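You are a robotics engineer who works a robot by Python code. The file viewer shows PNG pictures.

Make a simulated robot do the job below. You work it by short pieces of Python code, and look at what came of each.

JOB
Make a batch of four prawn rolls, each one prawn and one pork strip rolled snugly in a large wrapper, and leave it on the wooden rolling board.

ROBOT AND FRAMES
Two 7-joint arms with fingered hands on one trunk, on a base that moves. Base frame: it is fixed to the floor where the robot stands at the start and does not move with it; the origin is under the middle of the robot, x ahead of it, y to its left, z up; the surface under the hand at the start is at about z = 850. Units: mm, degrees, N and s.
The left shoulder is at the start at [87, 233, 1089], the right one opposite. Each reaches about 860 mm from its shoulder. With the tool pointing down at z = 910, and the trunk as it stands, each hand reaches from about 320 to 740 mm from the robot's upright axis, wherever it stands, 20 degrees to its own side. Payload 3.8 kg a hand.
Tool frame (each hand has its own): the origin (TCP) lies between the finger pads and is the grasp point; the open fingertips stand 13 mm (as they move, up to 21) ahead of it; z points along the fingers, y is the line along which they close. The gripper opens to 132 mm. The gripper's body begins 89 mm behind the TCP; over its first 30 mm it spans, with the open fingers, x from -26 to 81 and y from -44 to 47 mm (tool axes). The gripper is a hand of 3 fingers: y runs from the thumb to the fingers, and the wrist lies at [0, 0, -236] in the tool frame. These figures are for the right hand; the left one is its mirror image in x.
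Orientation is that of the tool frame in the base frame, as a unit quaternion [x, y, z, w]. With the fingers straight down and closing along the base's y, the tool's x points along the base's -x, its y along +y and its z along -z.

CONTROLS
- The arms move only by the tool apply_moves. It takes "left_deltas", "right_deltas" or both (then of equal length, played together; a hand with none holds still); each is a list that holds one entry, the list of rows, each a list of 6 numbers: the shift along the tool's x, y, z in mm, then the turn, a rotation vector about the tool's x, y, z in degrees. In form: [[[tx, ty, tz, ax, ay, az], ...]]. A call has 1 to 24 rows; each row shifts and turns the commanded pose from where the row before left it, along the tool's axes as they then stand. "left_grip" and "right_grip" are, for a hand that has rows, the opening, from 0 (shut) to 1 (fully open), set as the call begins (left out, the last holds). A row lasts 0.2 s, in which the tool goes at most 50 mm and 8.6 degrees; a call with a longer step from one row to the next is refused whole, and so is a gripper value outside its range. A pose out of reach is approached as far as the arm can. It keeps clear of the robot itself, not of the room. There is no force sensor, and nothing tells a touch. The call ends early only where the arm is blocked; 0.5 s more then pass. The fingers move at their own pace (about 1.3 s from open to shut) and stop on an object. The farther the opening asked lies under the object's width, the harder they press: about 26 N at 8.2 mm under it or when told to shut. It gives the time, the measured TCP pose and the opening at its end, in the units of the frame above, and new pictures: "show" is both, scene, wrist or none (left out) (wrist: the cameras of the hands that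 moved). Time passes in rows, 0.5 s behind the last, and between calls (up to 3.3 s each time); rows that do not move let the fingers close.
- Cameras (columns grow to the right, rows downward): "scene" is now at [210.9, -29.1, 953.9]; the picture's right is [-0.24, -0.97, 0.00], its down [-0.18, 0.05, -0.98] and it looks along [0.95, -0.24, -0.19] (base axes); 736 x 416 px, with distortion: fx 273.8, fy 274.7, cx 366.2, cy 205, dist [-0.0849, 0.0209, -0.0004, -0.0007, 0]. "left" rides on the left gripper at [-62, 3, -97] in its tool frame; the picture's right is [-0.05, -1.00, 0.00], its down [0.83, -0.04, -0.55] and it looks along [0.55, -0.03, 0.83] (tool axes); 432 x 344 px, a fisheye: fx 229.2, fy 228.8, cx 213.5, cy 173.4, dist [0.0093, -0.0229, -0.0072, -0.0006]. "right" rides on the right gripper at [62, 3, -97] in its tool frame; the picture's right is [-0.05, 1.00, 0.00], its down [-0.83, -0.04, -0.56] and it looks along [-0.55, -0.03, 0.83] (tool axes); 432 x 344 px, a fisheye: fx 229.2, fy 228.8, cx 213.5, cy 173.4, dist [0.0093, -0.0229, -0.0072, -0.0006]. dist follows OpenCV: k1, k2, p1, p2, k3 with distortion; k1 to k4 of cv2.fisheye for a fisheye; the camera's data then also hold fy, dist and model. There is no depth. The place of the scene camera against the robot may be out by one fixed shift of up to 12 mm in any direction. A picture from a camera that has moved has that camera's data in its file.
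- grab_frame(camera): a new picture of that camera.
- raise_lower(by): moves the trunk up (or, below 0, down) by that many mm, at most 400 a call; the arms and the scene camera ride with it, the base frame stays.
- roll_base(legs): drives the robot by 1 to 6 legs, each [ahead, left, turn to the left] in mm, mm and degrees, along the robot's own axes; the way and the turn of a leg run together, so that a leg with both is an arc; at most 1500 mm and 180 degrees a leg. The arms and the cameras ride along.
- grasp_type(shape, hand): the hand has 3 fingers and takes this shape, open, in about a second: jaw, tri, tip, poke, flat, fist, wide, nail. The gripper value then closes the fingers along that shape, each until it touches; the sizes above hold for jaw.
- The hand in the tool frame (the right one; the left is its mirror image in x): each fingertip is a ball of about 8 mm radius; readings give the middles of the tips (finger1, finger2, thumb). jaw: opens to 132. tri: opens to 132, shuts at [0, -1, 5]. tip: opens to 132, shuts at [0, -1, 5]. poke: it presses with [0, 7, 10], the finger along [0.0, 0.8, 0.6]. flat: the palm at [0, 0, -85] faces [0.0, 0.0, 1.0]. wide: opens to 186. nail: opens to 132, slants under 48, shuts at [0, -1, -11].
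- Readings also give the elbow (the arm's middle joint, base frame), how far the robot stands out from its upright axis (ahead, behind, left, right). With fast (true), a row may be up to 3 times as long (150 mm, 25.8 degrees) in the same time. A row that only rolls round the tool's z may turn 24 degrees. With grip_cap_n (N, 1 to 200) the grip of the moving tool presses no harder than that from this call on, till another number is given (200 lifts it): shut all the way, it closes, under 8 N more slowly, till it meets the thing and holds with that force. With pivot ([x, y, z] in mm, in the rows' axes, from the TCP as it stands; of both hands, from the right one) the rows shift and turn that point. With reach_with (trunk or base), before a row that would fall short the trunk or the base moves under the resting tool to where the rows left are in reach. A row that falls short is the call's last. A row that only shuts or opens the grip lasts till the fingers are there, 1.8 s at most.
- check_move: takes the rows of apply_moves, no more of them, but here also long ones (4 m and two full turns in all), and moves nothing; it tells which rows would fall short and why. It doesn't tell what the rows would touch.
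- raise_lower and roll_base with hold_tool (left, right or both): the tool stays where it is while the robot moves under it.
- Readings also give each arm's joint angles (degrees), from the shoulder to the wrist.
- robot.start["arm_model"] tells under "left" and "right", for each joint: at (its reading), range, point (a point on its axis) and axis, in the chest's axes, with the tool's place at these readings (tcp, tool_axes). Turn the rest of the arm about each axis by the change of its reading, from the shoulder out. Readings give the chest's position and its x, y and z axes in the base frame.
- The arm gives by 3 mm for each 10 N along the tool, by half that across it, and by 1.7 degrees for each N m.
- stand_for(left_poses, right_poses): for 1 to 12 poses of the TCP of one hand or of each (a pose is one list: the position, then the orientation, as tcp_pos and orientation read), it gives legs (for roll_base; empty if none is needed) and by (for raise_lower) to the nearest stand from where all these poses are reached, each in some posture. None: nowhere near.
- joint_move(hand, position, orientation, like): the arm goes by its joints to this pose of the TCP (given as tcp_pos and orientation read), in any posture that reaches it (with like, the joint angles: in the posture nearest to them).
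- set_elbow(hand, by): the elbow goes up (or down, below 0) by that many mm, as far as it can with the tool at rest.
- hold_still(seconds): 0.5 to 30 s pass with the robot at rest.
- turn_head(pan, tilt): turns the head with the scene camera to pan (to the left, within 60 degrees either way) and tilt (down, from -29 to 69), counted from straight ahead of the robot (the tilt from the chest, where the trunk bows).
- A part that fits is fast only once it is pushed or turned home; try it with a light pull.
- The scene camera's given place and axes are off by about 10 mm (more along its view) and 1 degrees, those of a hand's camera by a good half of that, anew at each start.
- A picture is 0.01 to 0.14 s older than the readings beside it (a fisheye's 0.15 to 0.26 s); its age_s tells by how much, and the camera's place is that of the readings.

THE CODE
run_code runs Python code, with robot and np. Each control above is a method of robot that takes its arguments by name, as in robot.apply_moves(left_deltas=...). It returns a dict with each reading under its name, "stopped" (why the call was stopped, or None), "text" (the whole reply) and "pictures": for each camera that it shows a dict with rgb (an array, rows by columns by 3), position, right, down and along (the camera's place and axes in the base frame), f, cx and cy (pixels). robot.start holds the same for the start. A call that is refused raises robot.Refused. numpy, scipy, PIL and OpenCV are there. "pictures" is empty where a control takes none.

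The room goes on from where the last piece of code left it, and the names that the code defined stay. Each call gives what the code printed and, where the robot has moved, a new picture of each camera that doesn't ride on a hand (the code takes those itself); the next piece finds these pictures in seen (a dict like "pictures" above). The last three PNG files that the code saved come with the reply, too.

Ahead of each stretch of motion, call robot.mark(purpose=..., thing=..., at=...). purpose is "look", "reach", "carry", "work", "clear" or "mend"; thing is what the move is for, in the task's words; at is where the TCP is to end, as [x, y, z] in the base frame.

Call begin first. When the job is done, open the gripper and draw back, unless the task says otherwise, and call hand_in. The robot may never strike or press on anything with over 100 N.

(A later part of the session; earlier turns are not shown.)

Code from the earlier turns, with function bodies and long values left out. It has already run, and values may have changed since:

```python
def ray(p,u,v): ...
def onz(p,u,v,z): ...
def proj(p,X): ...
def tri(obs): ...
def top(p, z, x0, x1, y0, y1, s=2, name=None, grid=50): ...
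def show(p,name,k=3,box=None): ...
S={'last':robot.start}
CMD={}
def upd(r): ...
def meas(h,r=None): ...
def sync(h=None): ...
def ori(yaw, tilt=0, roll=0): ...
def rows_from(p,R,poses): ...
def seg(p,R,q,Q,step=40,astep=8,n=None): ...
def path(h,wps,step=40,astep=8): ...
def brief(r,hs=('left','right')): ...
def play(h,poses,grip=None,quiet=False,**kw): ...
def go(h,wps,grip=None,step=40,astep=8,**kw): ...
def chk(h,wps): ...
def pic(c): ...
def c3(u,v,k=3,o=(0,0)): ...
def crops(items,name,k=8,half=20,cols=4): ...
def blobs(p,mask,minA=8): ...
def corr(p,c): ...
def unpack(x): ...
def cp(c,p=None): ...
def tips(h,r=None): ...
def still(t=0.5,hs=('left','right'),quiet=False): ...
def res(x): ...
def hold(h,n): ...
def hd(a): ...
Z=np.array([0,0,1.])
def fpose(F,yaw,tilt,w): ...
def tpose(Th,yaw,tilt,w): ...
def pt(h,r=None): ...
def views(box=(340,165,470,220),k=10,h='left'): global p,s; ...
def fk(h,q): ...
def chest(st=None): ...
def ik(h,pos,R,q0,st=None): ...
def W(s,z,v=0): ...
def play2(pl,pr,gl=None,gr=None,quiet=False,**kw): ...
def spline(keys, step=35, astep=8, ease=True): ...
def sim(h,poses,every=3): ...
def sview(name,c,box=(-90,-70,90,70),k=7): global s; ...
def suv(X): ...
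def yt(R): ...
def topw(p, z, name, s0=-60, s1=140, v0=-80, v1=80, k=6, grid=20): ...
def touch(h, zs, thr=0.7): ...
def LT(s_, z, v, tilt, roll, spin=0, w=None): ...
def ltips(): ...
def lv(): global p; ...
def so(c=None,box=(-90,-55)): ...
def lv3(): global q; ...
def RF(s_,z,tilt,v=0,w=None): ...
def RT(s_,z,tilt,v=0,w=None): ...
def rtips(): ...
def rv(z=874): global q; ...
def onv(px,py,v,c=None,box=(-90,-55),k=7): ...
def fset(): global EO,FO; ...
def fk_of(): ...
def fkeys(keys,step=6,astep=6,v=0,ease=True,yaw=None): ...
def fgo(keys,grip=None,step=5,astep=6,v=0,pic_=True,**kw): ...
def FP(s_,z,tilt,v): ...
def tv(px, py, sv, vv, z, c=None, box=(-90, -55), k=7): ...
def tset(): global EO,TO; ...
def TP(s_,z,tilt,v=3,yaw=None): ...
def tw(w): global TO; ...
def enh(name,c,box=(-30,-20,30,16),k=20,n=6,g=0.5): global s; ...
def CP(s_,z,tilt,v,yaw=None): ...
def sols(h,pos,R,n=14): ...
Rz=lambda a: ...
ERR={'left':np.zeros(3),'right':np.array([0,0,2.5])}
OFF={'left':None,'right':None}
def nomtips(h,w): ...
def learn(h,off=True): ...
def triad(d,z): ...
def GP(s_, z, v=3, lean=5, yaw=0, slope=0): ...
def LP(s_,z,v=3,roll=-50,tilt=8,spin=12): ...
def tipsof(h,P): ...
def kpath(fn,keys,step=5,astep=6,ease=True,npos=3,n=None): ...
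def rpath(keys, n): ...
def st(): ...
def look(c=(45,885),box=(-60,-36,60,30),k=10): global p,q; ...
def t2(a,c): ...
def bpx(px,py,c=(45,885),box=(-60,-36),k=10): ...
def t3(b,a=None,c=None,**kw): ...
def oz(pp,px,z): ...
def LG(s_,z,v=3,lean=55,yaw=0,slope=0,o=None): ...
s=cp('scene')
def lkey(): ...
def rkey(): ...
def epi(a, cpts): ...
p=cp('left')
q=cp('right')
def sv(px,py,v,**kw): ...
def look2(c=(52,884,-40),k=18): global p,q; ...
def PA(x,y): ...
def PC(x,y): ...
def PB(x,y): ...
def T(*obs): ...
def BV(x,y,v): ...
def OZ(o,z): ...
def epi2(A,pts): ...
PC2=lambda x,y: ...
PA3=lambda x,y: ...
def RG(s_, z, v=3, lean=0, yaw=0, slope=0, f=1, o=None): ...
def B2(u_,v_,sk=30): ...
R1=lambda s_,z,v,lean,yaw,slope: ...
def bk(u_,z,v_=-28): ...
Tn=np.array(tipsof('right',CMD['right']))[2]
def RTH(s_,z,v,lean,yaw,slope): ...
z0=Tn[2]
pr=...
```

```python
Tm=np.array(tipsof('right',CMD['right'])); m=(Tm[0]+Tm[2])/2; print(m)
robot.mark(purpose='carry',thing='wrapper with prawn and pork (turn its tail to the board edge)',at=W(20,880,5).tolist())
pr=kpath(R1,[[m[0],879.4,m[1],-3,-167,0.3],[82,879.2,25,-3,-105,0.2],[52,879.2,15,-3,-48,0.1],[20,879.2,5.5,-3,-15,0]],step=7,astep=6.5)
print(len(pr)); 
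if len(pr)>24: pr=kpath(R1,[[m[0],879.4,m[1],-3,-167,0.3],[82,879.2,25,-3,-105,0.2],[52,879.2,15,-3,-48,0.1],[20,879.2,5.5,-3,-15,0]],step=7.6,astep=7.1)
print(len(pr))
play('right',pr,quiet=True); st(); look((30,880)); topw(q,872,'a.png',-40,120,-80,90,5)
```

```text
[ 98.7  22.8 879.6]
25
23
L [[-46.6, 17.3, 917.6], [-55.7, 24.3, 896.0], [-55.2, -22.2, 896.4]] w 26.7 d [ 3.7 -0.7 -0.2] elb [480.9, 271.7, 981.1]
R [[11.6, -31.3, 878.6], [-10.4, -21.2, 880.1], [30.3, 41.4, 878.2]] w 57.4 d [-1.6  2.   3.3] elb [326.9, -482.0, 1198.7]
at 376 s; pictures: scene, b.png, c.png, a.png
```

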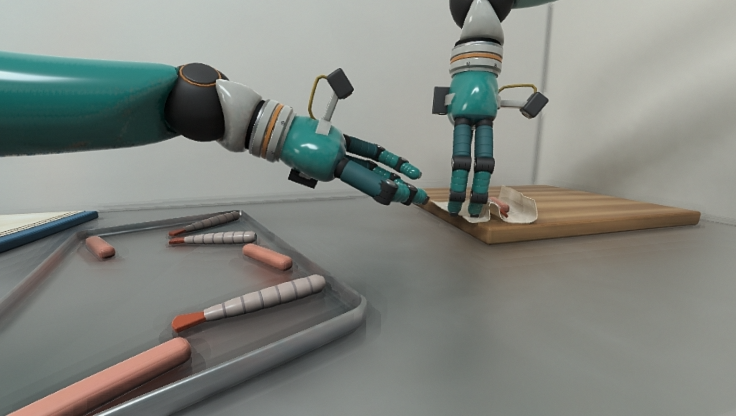

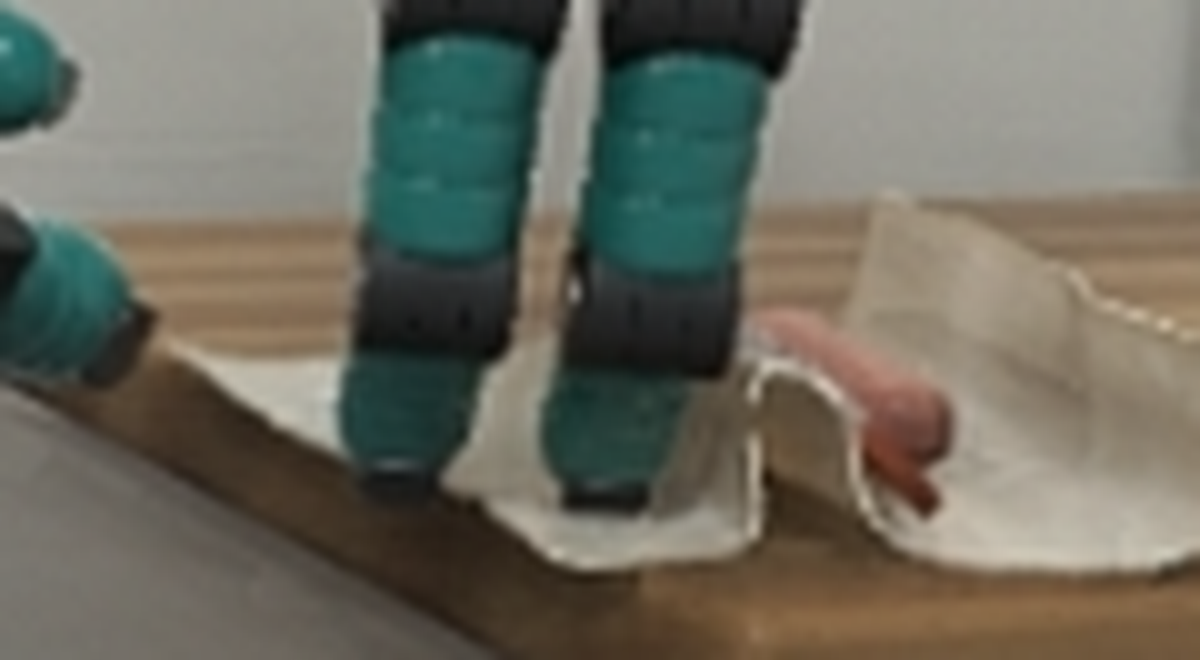

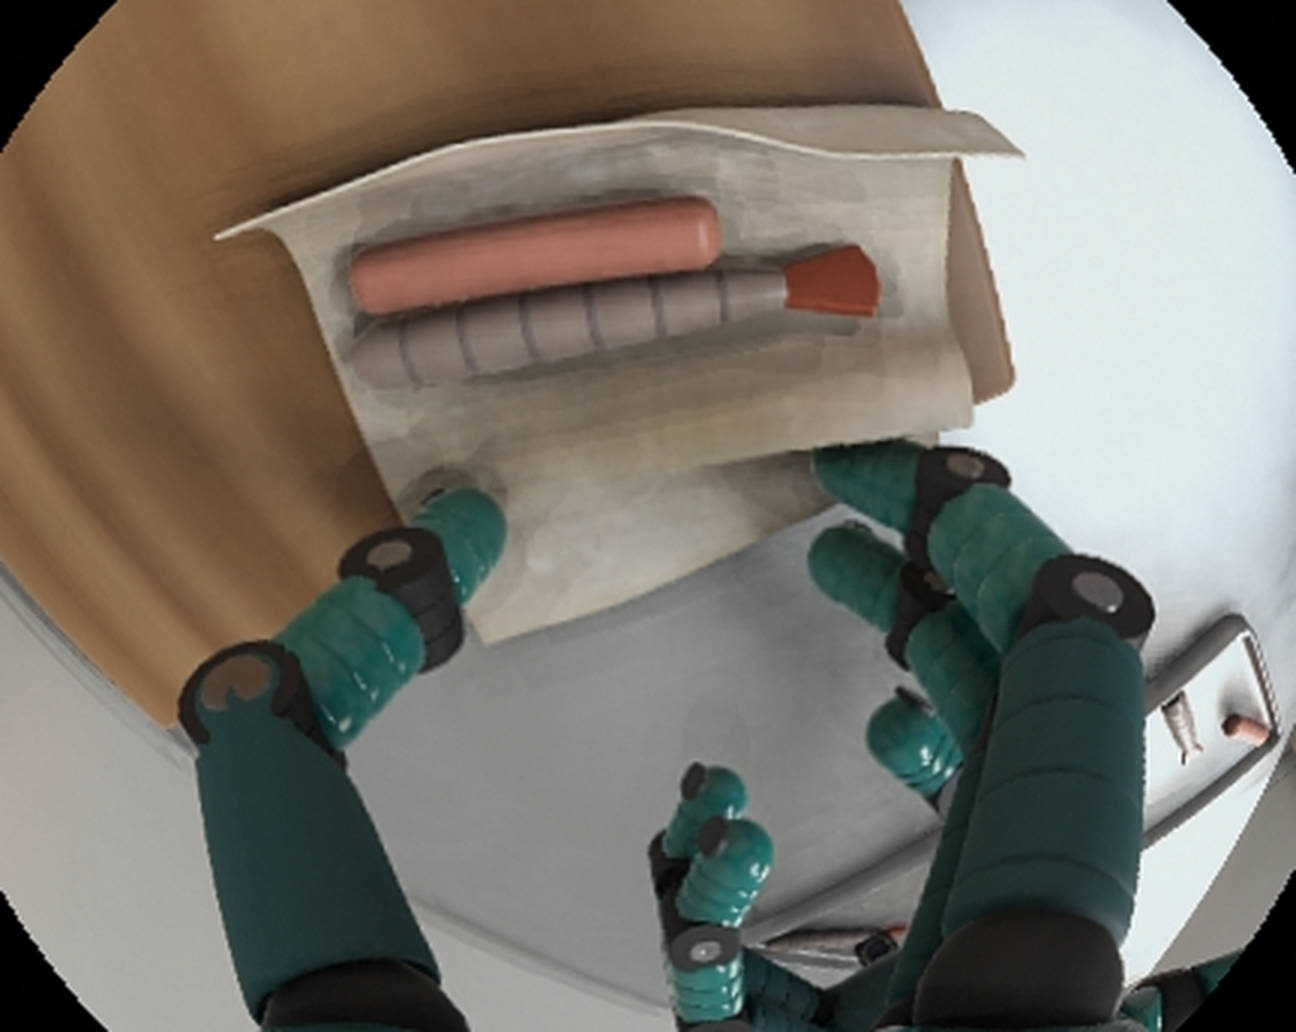

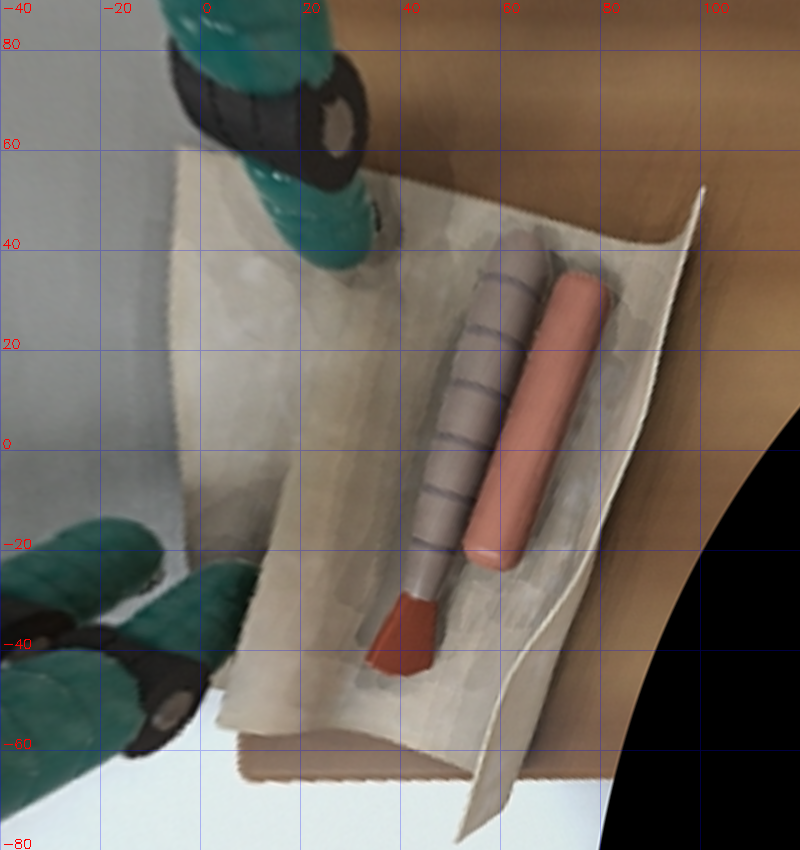

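```python
OFF['right']=nomtips('right',38); ERR['right']=np.array([-1.2,0.,3.4])
R2=lambda s_,z,v,lean,yaw,slope: RG(s_,z,v,lean,yaw,slope,1)
Rc=CMD['right']
robot.mark(purpose='reach',thing='short flap of the wrapper',at=W(103,895,-7).tolist())
prA=rpath([Rc,(Rc[0]+20*Z,Rc[1])],3)
play('right',prA,quiet=True)
prB=rpath([CMD['right'],R2(45,918,0,-6,-14,0),R2(92,918,-5,-12,-14,0),R2(104,905,-8,-13,-14,0),R2(103,893,-8,-13,-14,0)],11)
play('right',prB,grip=38/132,quiet=True); st(); print(S['last']['right_fingertips']); look((45,880)); topw(q,872,'a.png',-40,120,-80,90,5)
```

```text
L [[-46.6, 17.5, 917.6], [-55.7, 24.4, 895.9], [-55.1, -22.0, 896.3]] w 26.7 d [ 3.6 -0.6 -0.1] elb [480.9, 271.7, 981.1]
R [[122.4, -37.3, 888.7], [98.8, -36.9, 894.9], [111.6, 18.8, 893.9]] w 37.8 d [0.4 2.  2.1] elb [231.9, -532.4, 1179.8]
[[12.3, 27.3, 5.1], [-12.0, 27.3, 4.3], [-0.3, -28.6, 4.5]]
at 379 s; pictures: scene, b.png, c.png, a.png
```

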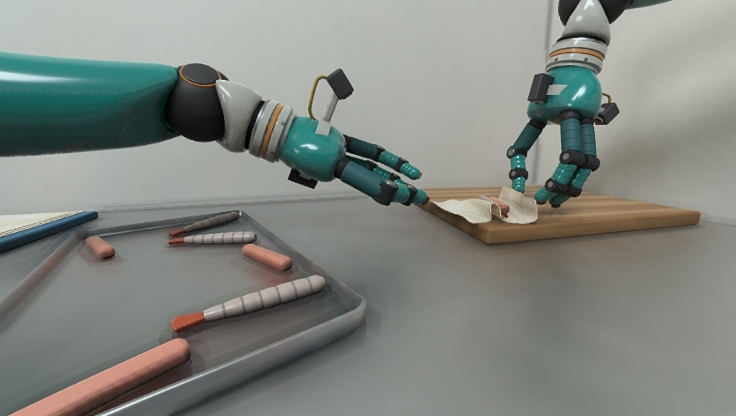

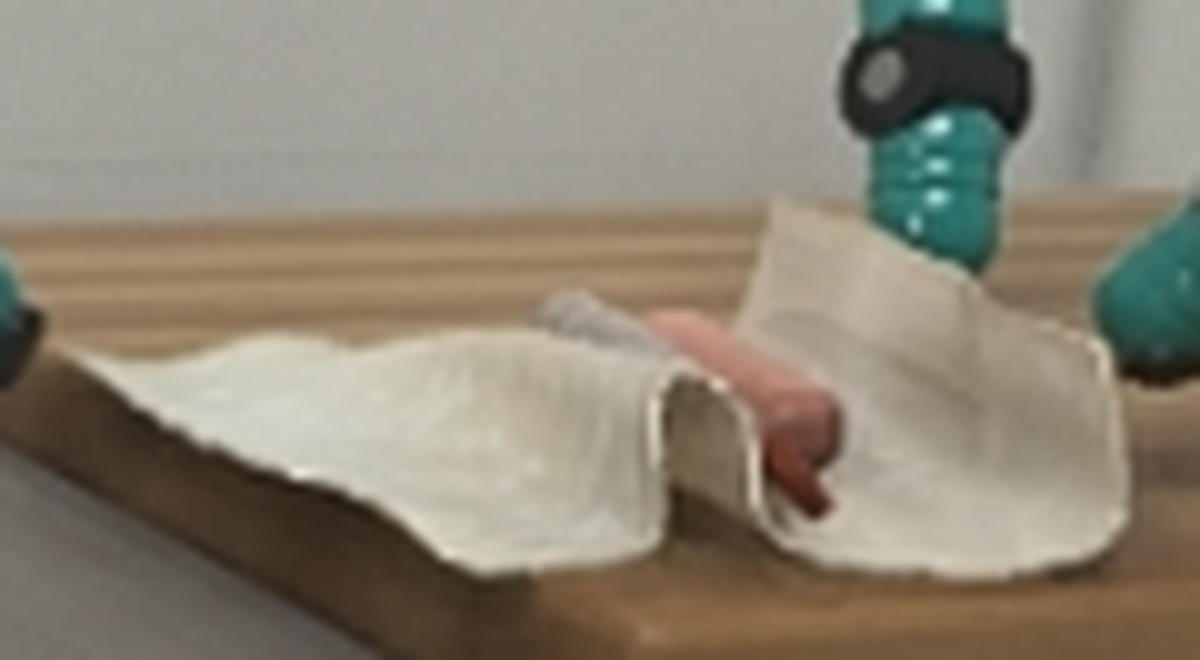

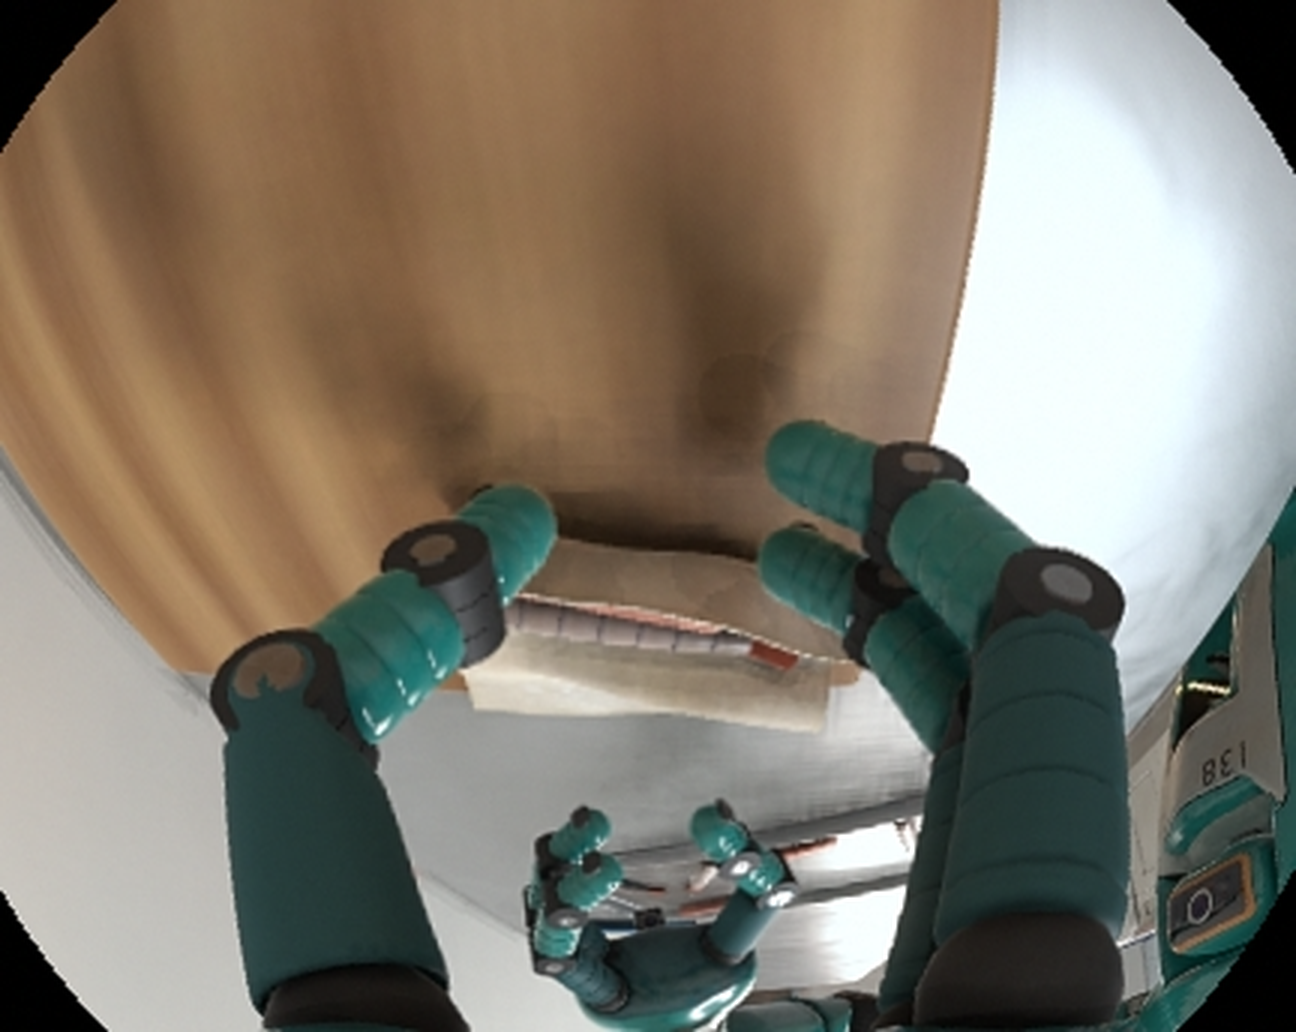

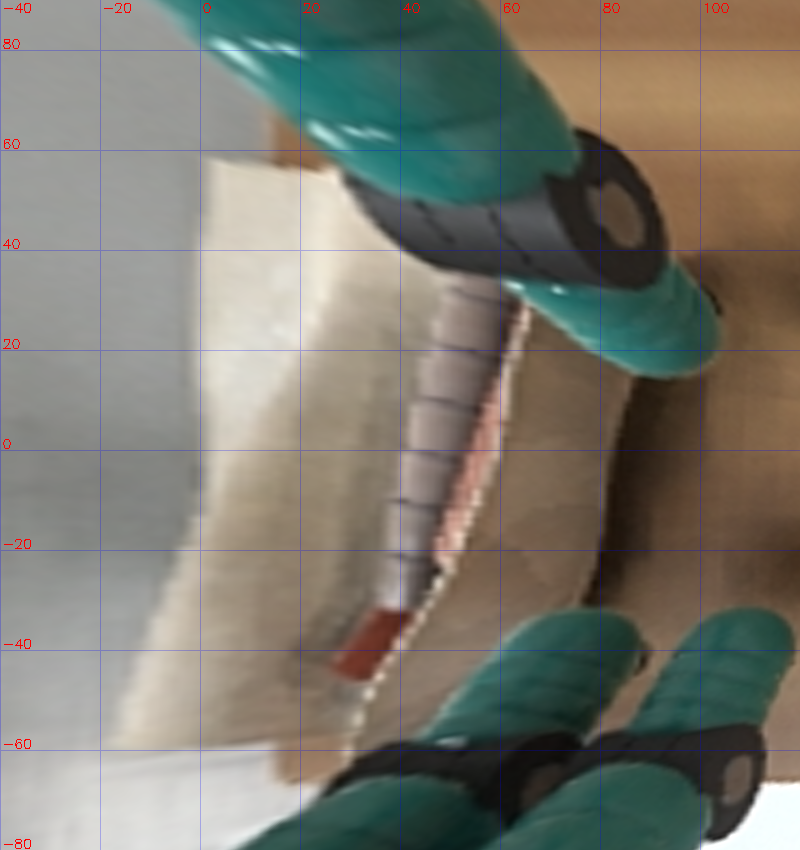

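```python
learn('right'); print(ERR['right'])
robot.mark(purpose='work',thing='short flap over the prawn and pork',at=W(70,891,3).tolist())
pr=kpath(R2,[[105,894.4,-9,-13,-14,0],[95,890.5,-3,-13,-14,0],[85,892.5,0,-13,-14,0],[76,894,2.5,-13,-14,0],[71,892.5,3.5,-13,-14,0],[70,890,3.5,-13,-14,0]],step=4)
Lc=CMD['left']
OFF['left']=nomtips('left',80); OFF['left'][:,2]=[4.6,4.8,4.1]
Lend=LP(-24,865,8)
pl=rpath([Lc,LP(-42,880,0),Lend],len(pr))
print(len(pr),tipsof('left',Lend))
play2(pl,pr,gl=80/132,quiet=True); st(); print(S['last']['left_fingertips']); look((35,880))
```

```text
[0.4 2.  2.1]
12 [[-12.8, 100.1, 897.7], [-28.5, 105.1, 879.7], [-24.0, 8.0, 865.0]]
L [[-11.6, 102.9, 895.8], [-26.9, 108.4, 877.7], [-23.6, 11.7, 864.4]] w 78.5 d [0.8 1.  0.2] elb [494.5, 195.0, 1043.3]
R [[83.7, -23.5, 884.9], [59.7, -22.1, 890.5], [73.8, 32.6, 890.9]] w 38.2 d [-1.5 -0.7  1.1] elb [260.5, -525.4, 1180.5]
[[-12.1, 47.6, 5.6], [12.2, 48.0, 6.3], [0.0, -48.9, 3.7]]
at 383 s; pictures: scene, a.png, b.png, c.png
```

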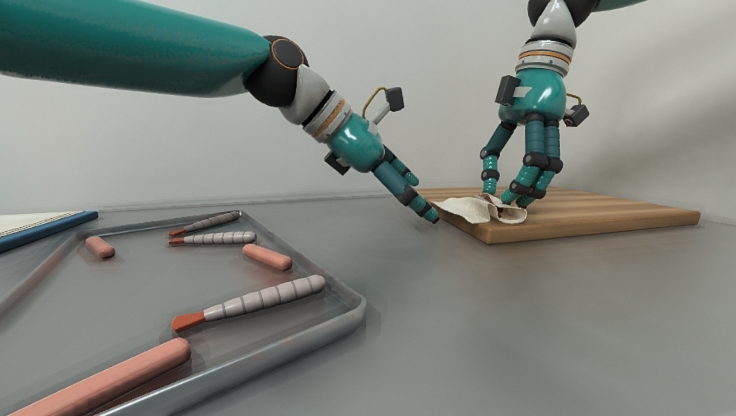

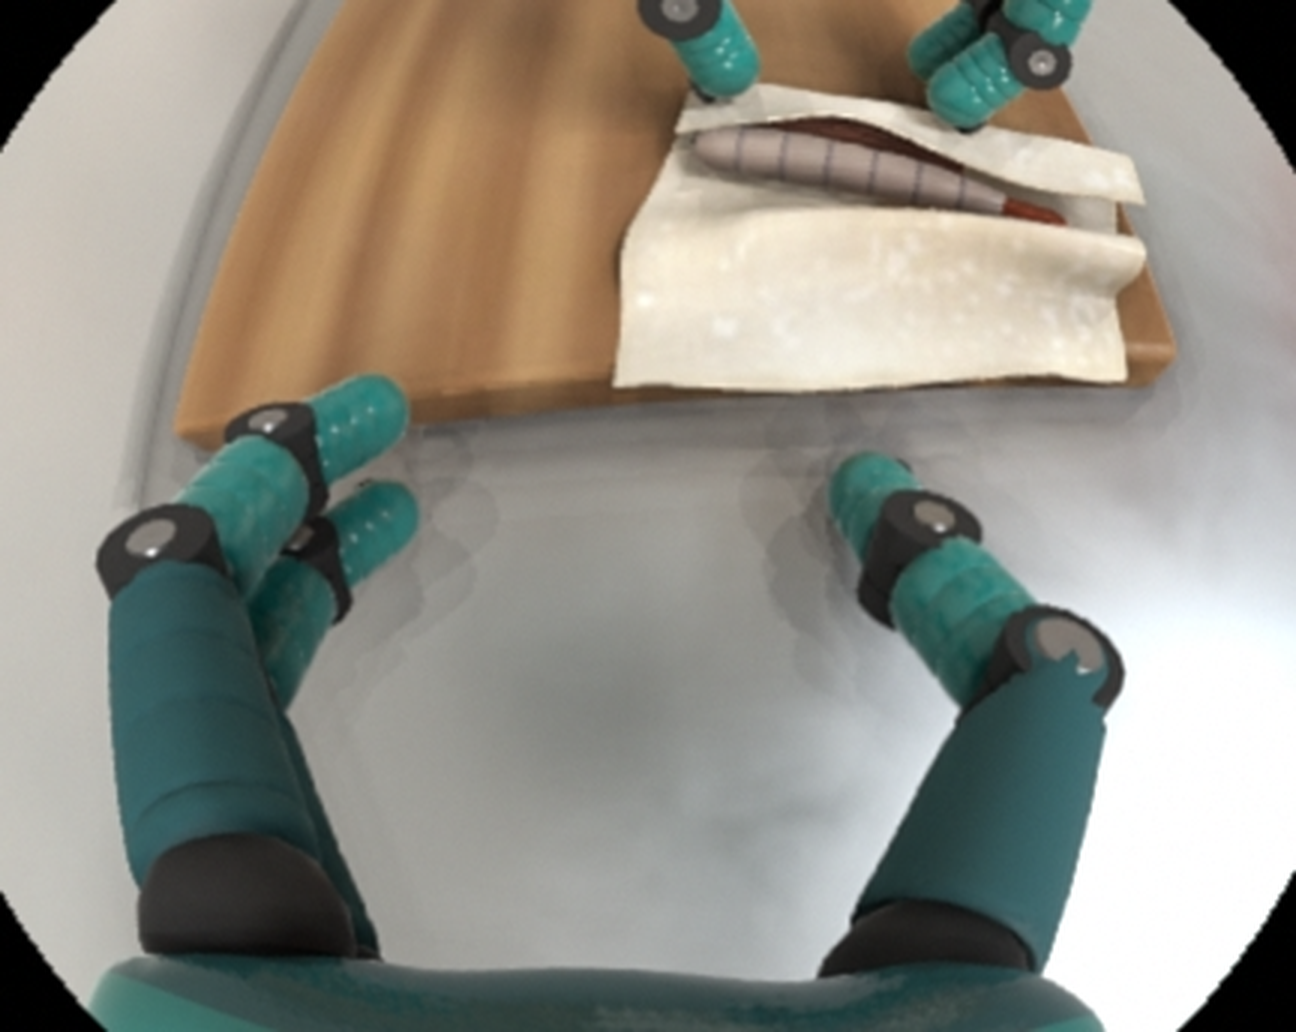

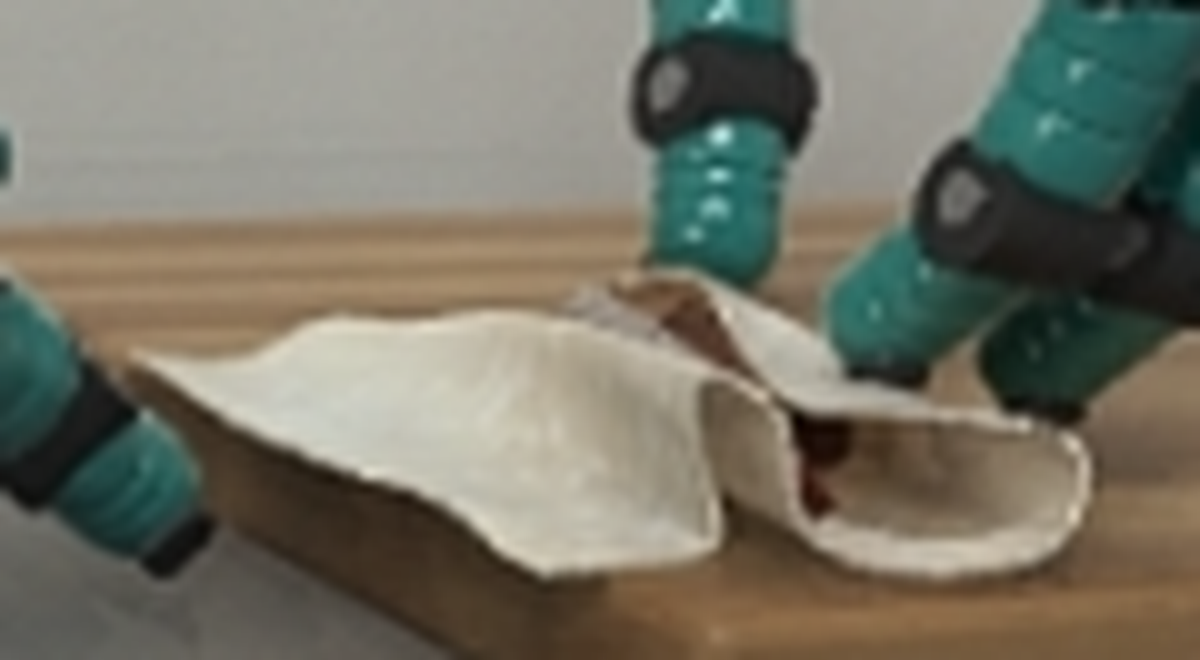

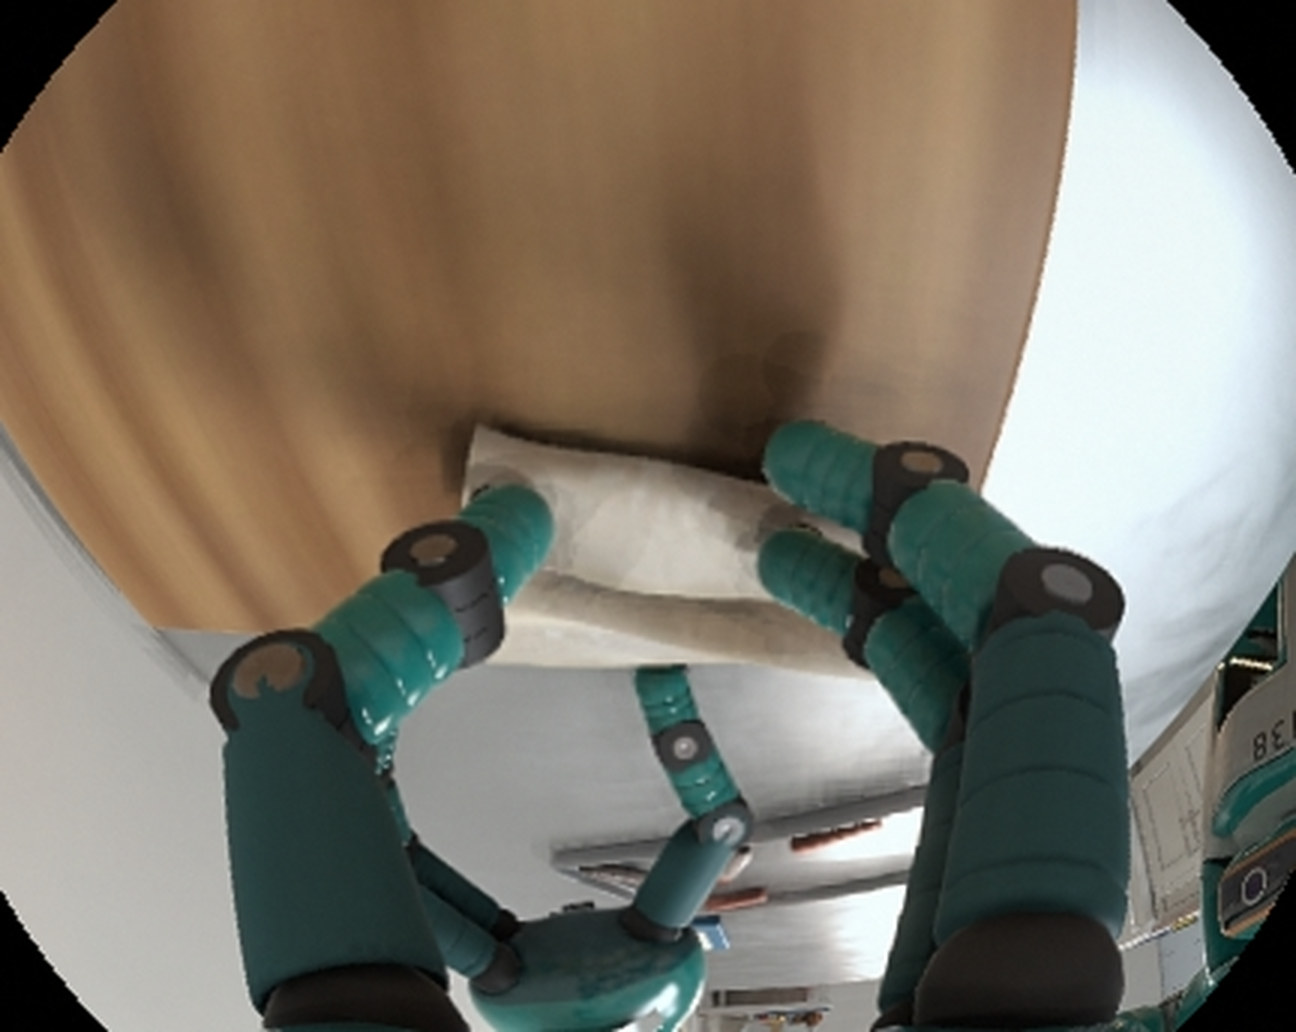

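```python
print('corner board',OZ(PA3(1173,343),868),OZ(PA3(1173,362),860))
print('board edge',OZ(PA3(500,392),866),OZ(PA3(300,412),866),'bottom',OZ(PA3(500,420),850),OZ(PA3(1140,388),850))
for z in (867,870,873): print(z,OZ(PA3(615,386),z),OZ(PA3(850,391),z),OZ(PA3(1126,380),z))
def PB1(x,y,c=(35,880),box=(-60,-36),k=10):
    uv=proj(s,W(*c))[0].astype(int); return (s,uv[0]+box[0]+(x+.5)/k-.5,uv[1]+box[1]+(y+.5)/k-.5)
print('near',T(PA3(1126,380),PB1(540,575)),'far',T(PA3(615,386),PB1(135,352)),'flap near corner',T(PA3(1144,204),PB1(790,412)))
print('board corner',T(PA3(1173,346),PB1(700,630)))
topw(p,876,'a.png',-30,110,-80,80,6)
```

```text
corner board [  8.2 -66.8 868. ] [  7.6 -71.2 860. ]
board edge [  3.8  88.6 866. ] [  5.7 145.1 866. ] bottom [  4.7  95.  850. ] [  5.3 -65.1 850. ]
867 [  1.9  62.2 867. ] [ -2.8  14.2 867. ] [ -1.2 -50.  867. ]
870 [  0.3  61.5 870. ] [ -4.3  14.6 870. ] [ -2.8 -48.  870. ]
873 [ -1.4  60.8 873. ] [ -5.8  15.1 873. ] [ -4.3 -46.  873. ]
near (array([ -3. , -48.2, 868.9]), np.float64(0.8)) far (array([ -1.2,  61.2, 871.8]), np.float64(0.5)) flap near corner (array([ 25.3, -53.1, 889.5]), np.float64(4.4))
board corner (array([  5.7, -65.3, 867.8]), np.float64(1.6))
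at 383 s; pictures: a.png
```

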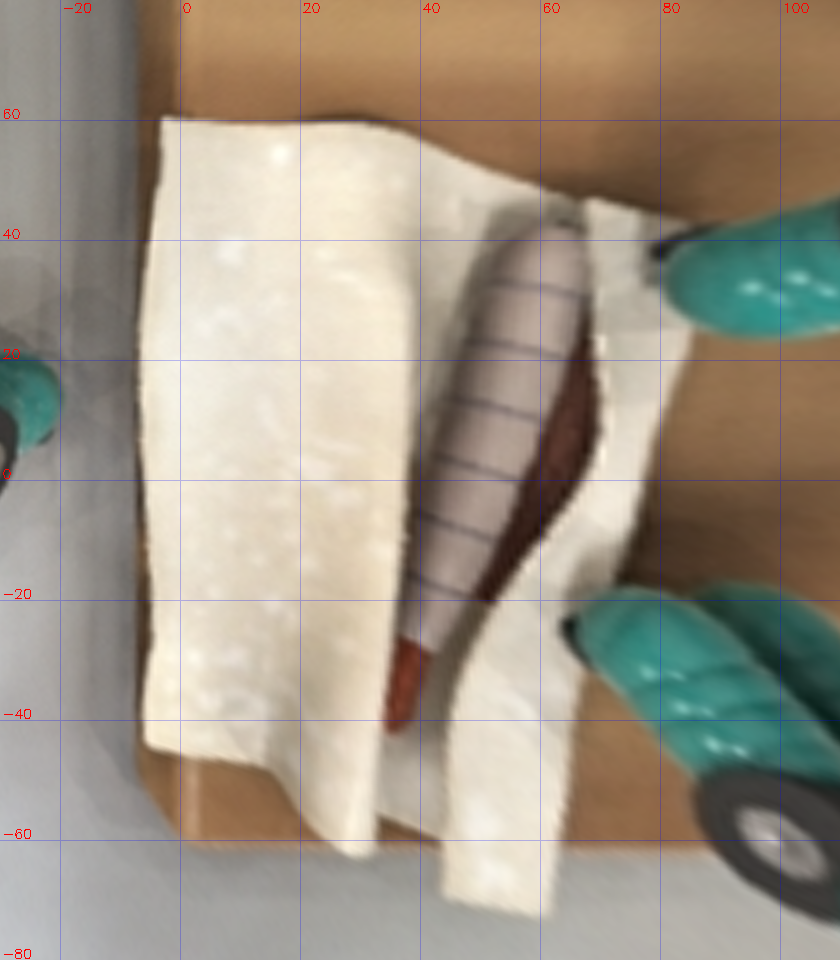

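```python
learn('left'); print(ERR['left'])
robot.mark(purpose='work',thing='long end of the wrapper up and over the filling',at=W(10,885,10).tolist())
pl=kpath(LP,[[-23.6,864.4,11.7],[-15,861,11],[-6,861,11],[-4.3,862.5,11],[-3.6,868,11],[-1.5,874,11],[3,879,11],[9,884,10],[15,890,9]],step=3.5)
print(len(pl))
play('left',pl,quiet=True); st(); look((35,885))
```

```text
[0.8 1.  0.2]
17
L [[27.9, 99.4, 920.7], [12.6, 104.8, 902.5], [15.6, 8.0, 889.5]] w 80.0 d [1.8 1.5 0.8] elb [491.5, 160.1, 1062.4]
R [[83.4, -22.8, 885.4], [59.4, -22.2, 891.3], [73.5, 33.3, 891.2]] w 38.0 d [-2.3 -0.9  0.7] elb [261.9, -522.5, 1180.0]
at 387 s; pictures: scene, a.png, b.png, c.png
```

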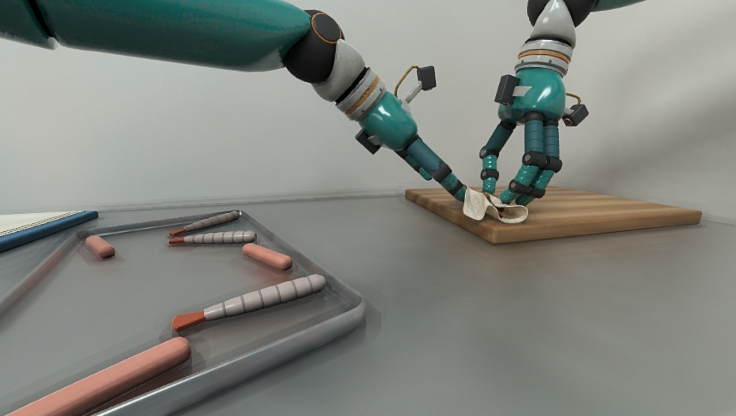

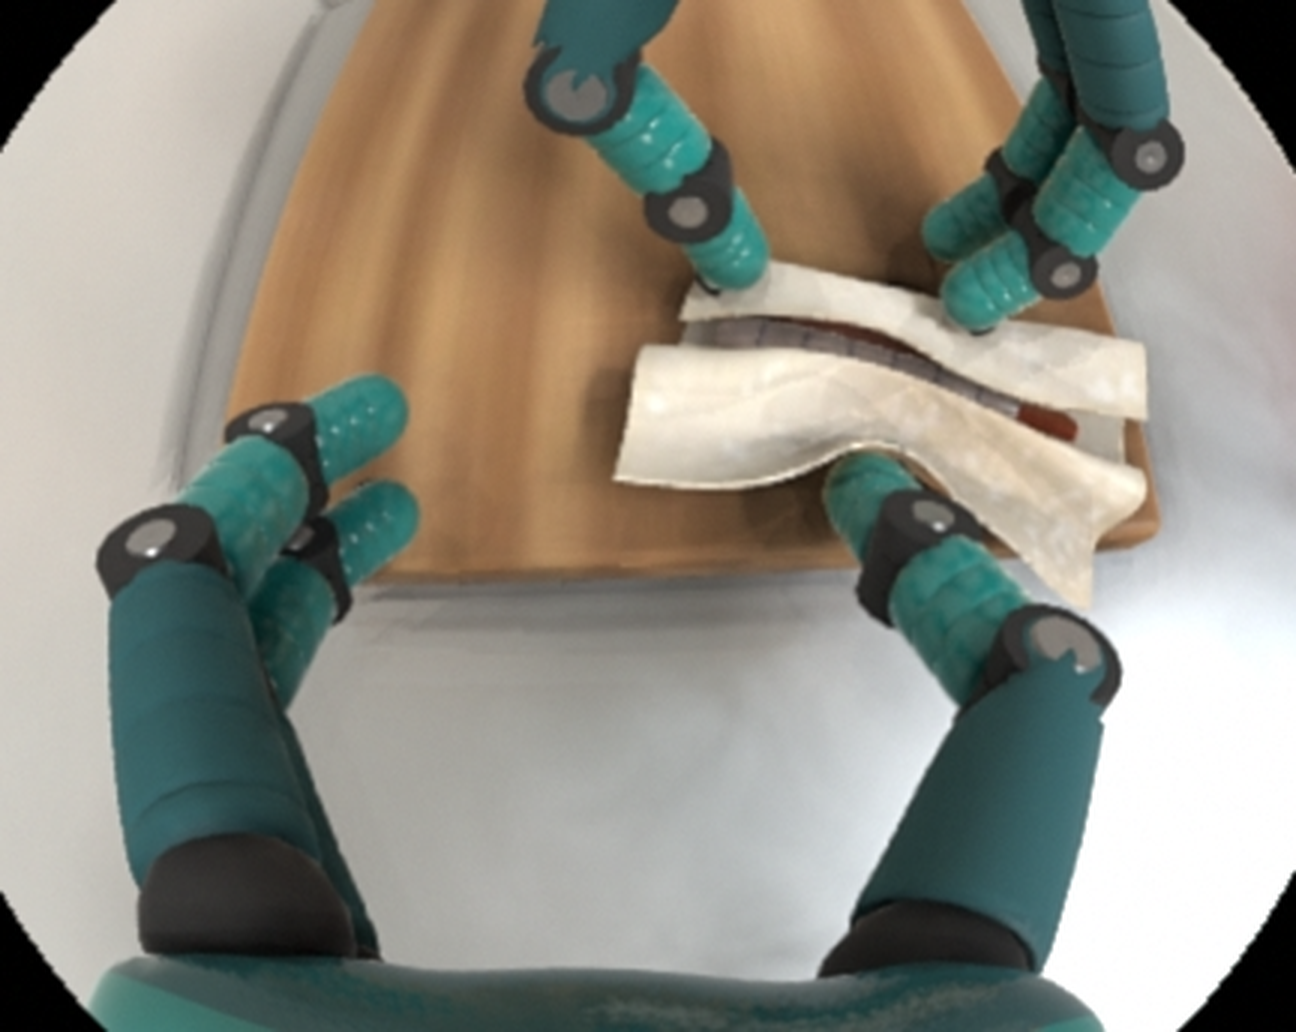

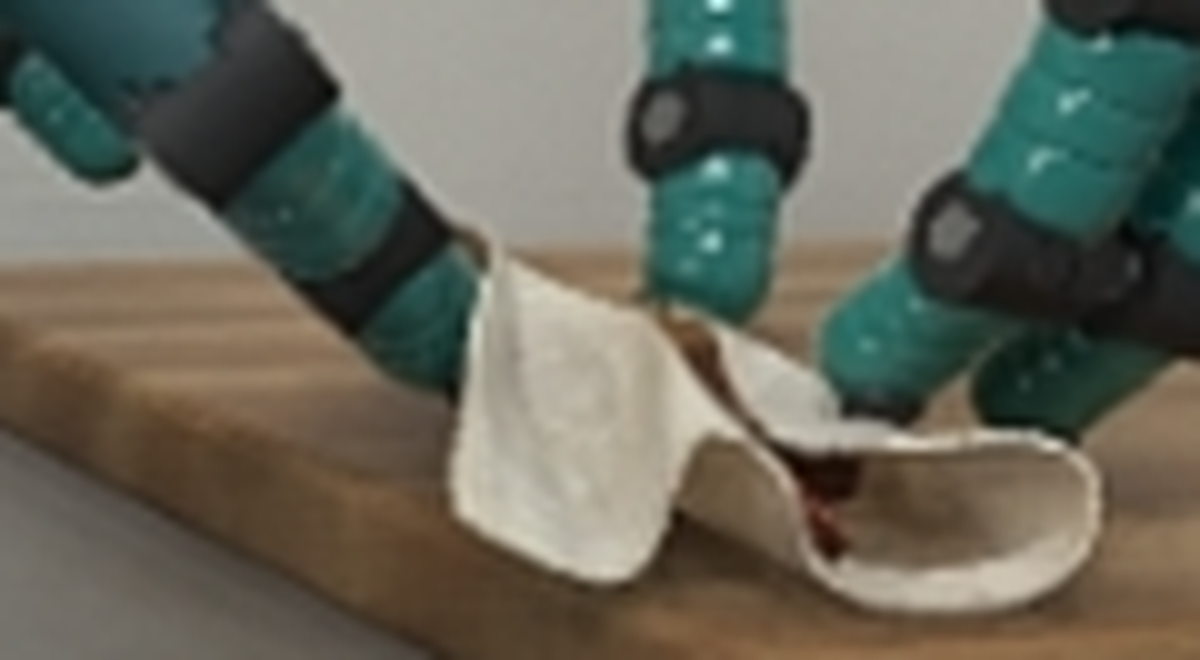

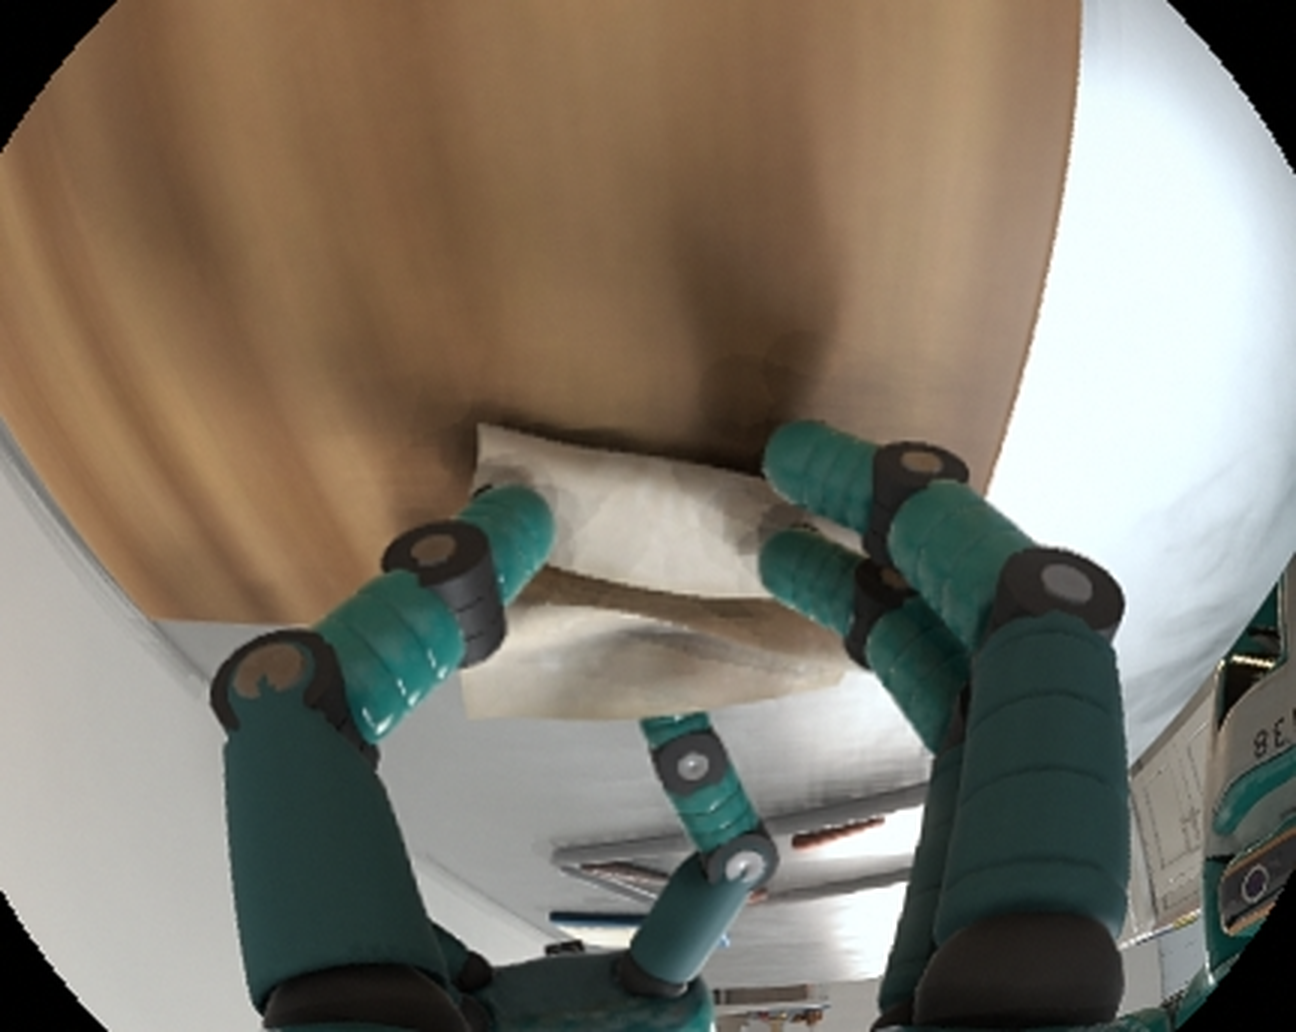

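```python
def LTH(s_,z,v,lean,yaw,slope,o=None):
    o=OFF['left'] if o is None else o
    P_=LG(0,0,0,lean,yaw,slope,o); return (W(s_,z,v)+ERR['left']-P_[1].apply(o[2]),P_[1])
print(lkey())
o36=np.array([[-12.3,26.2,4.7],[12.1,26.5,4.8],[-0.3,-27.4,4.1]])
k0=lkey()
pl=kpath(LTH,[[15,890,9,k0[3],k0[4],k0[5]],[23,893.5,6,55,k0[4]+3,k0[5]-3],[30,896,2,62,8,0]],step=3.5,astep=4)
for a_ in pl: print(tipsof('left',a_))
play('left',pl,quiet=True); st(); look((35,890))
```

```text
[np.float64(13.438125350126331), np.float64(896.6713815032175), np.float64(57.3668865693938), np.float64(49.25), np.float64(1.8495657958724332), np.float64(7.849373702004693)]
[[27.5, 100.1, 921.7], [12.4, 105.4, 903.4], [16.3, 8.6, 890.6]]
[[28.0, 99.7, 922.0], [13.4, 104.6, 903.1], [18.9, 7.7, 891.8]]
[[28.3, 99.3, 921.8], [14.3, 103.7, 902.4], [21.4, 6.7, 892.9]]
[[28.4, 98.8, 921.3], [15.0, 102.6, 901.3], [23.9, 5.6, 893.9]]
[[28.2, 98.1, 920.2], [15.7, 101.2, 899.6], [26.4, 4.2, 894.8]]
[[27.9, 97.3, 918.5], [16.2, 99.6, 897.3], [28.8, 2.8, 895.6]]
[[27.6, 96.8, 917.5], [16.4, 98.7, 896.0], [30.0, 2.0, 896.0]]
L [[27.2, 97.1, 918.8], [16.0, 98.9, 897.4], [29.3, 2.2, 897.5]] w 80.0 d [ 0.5  0.5 -1.3] elb [492.3, 182.6, 1024.2]
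R [[83.5, -22.9, 885.5], [59.5, -22.3, 891.4], [73.6, 33.3, 891.3]] w 37.9 d [-2.2 -0.8  0.6] elb [261.9, -522.5, 1180.0]
at 389 s; pictures: scene, a.png, b.png, c.png
```

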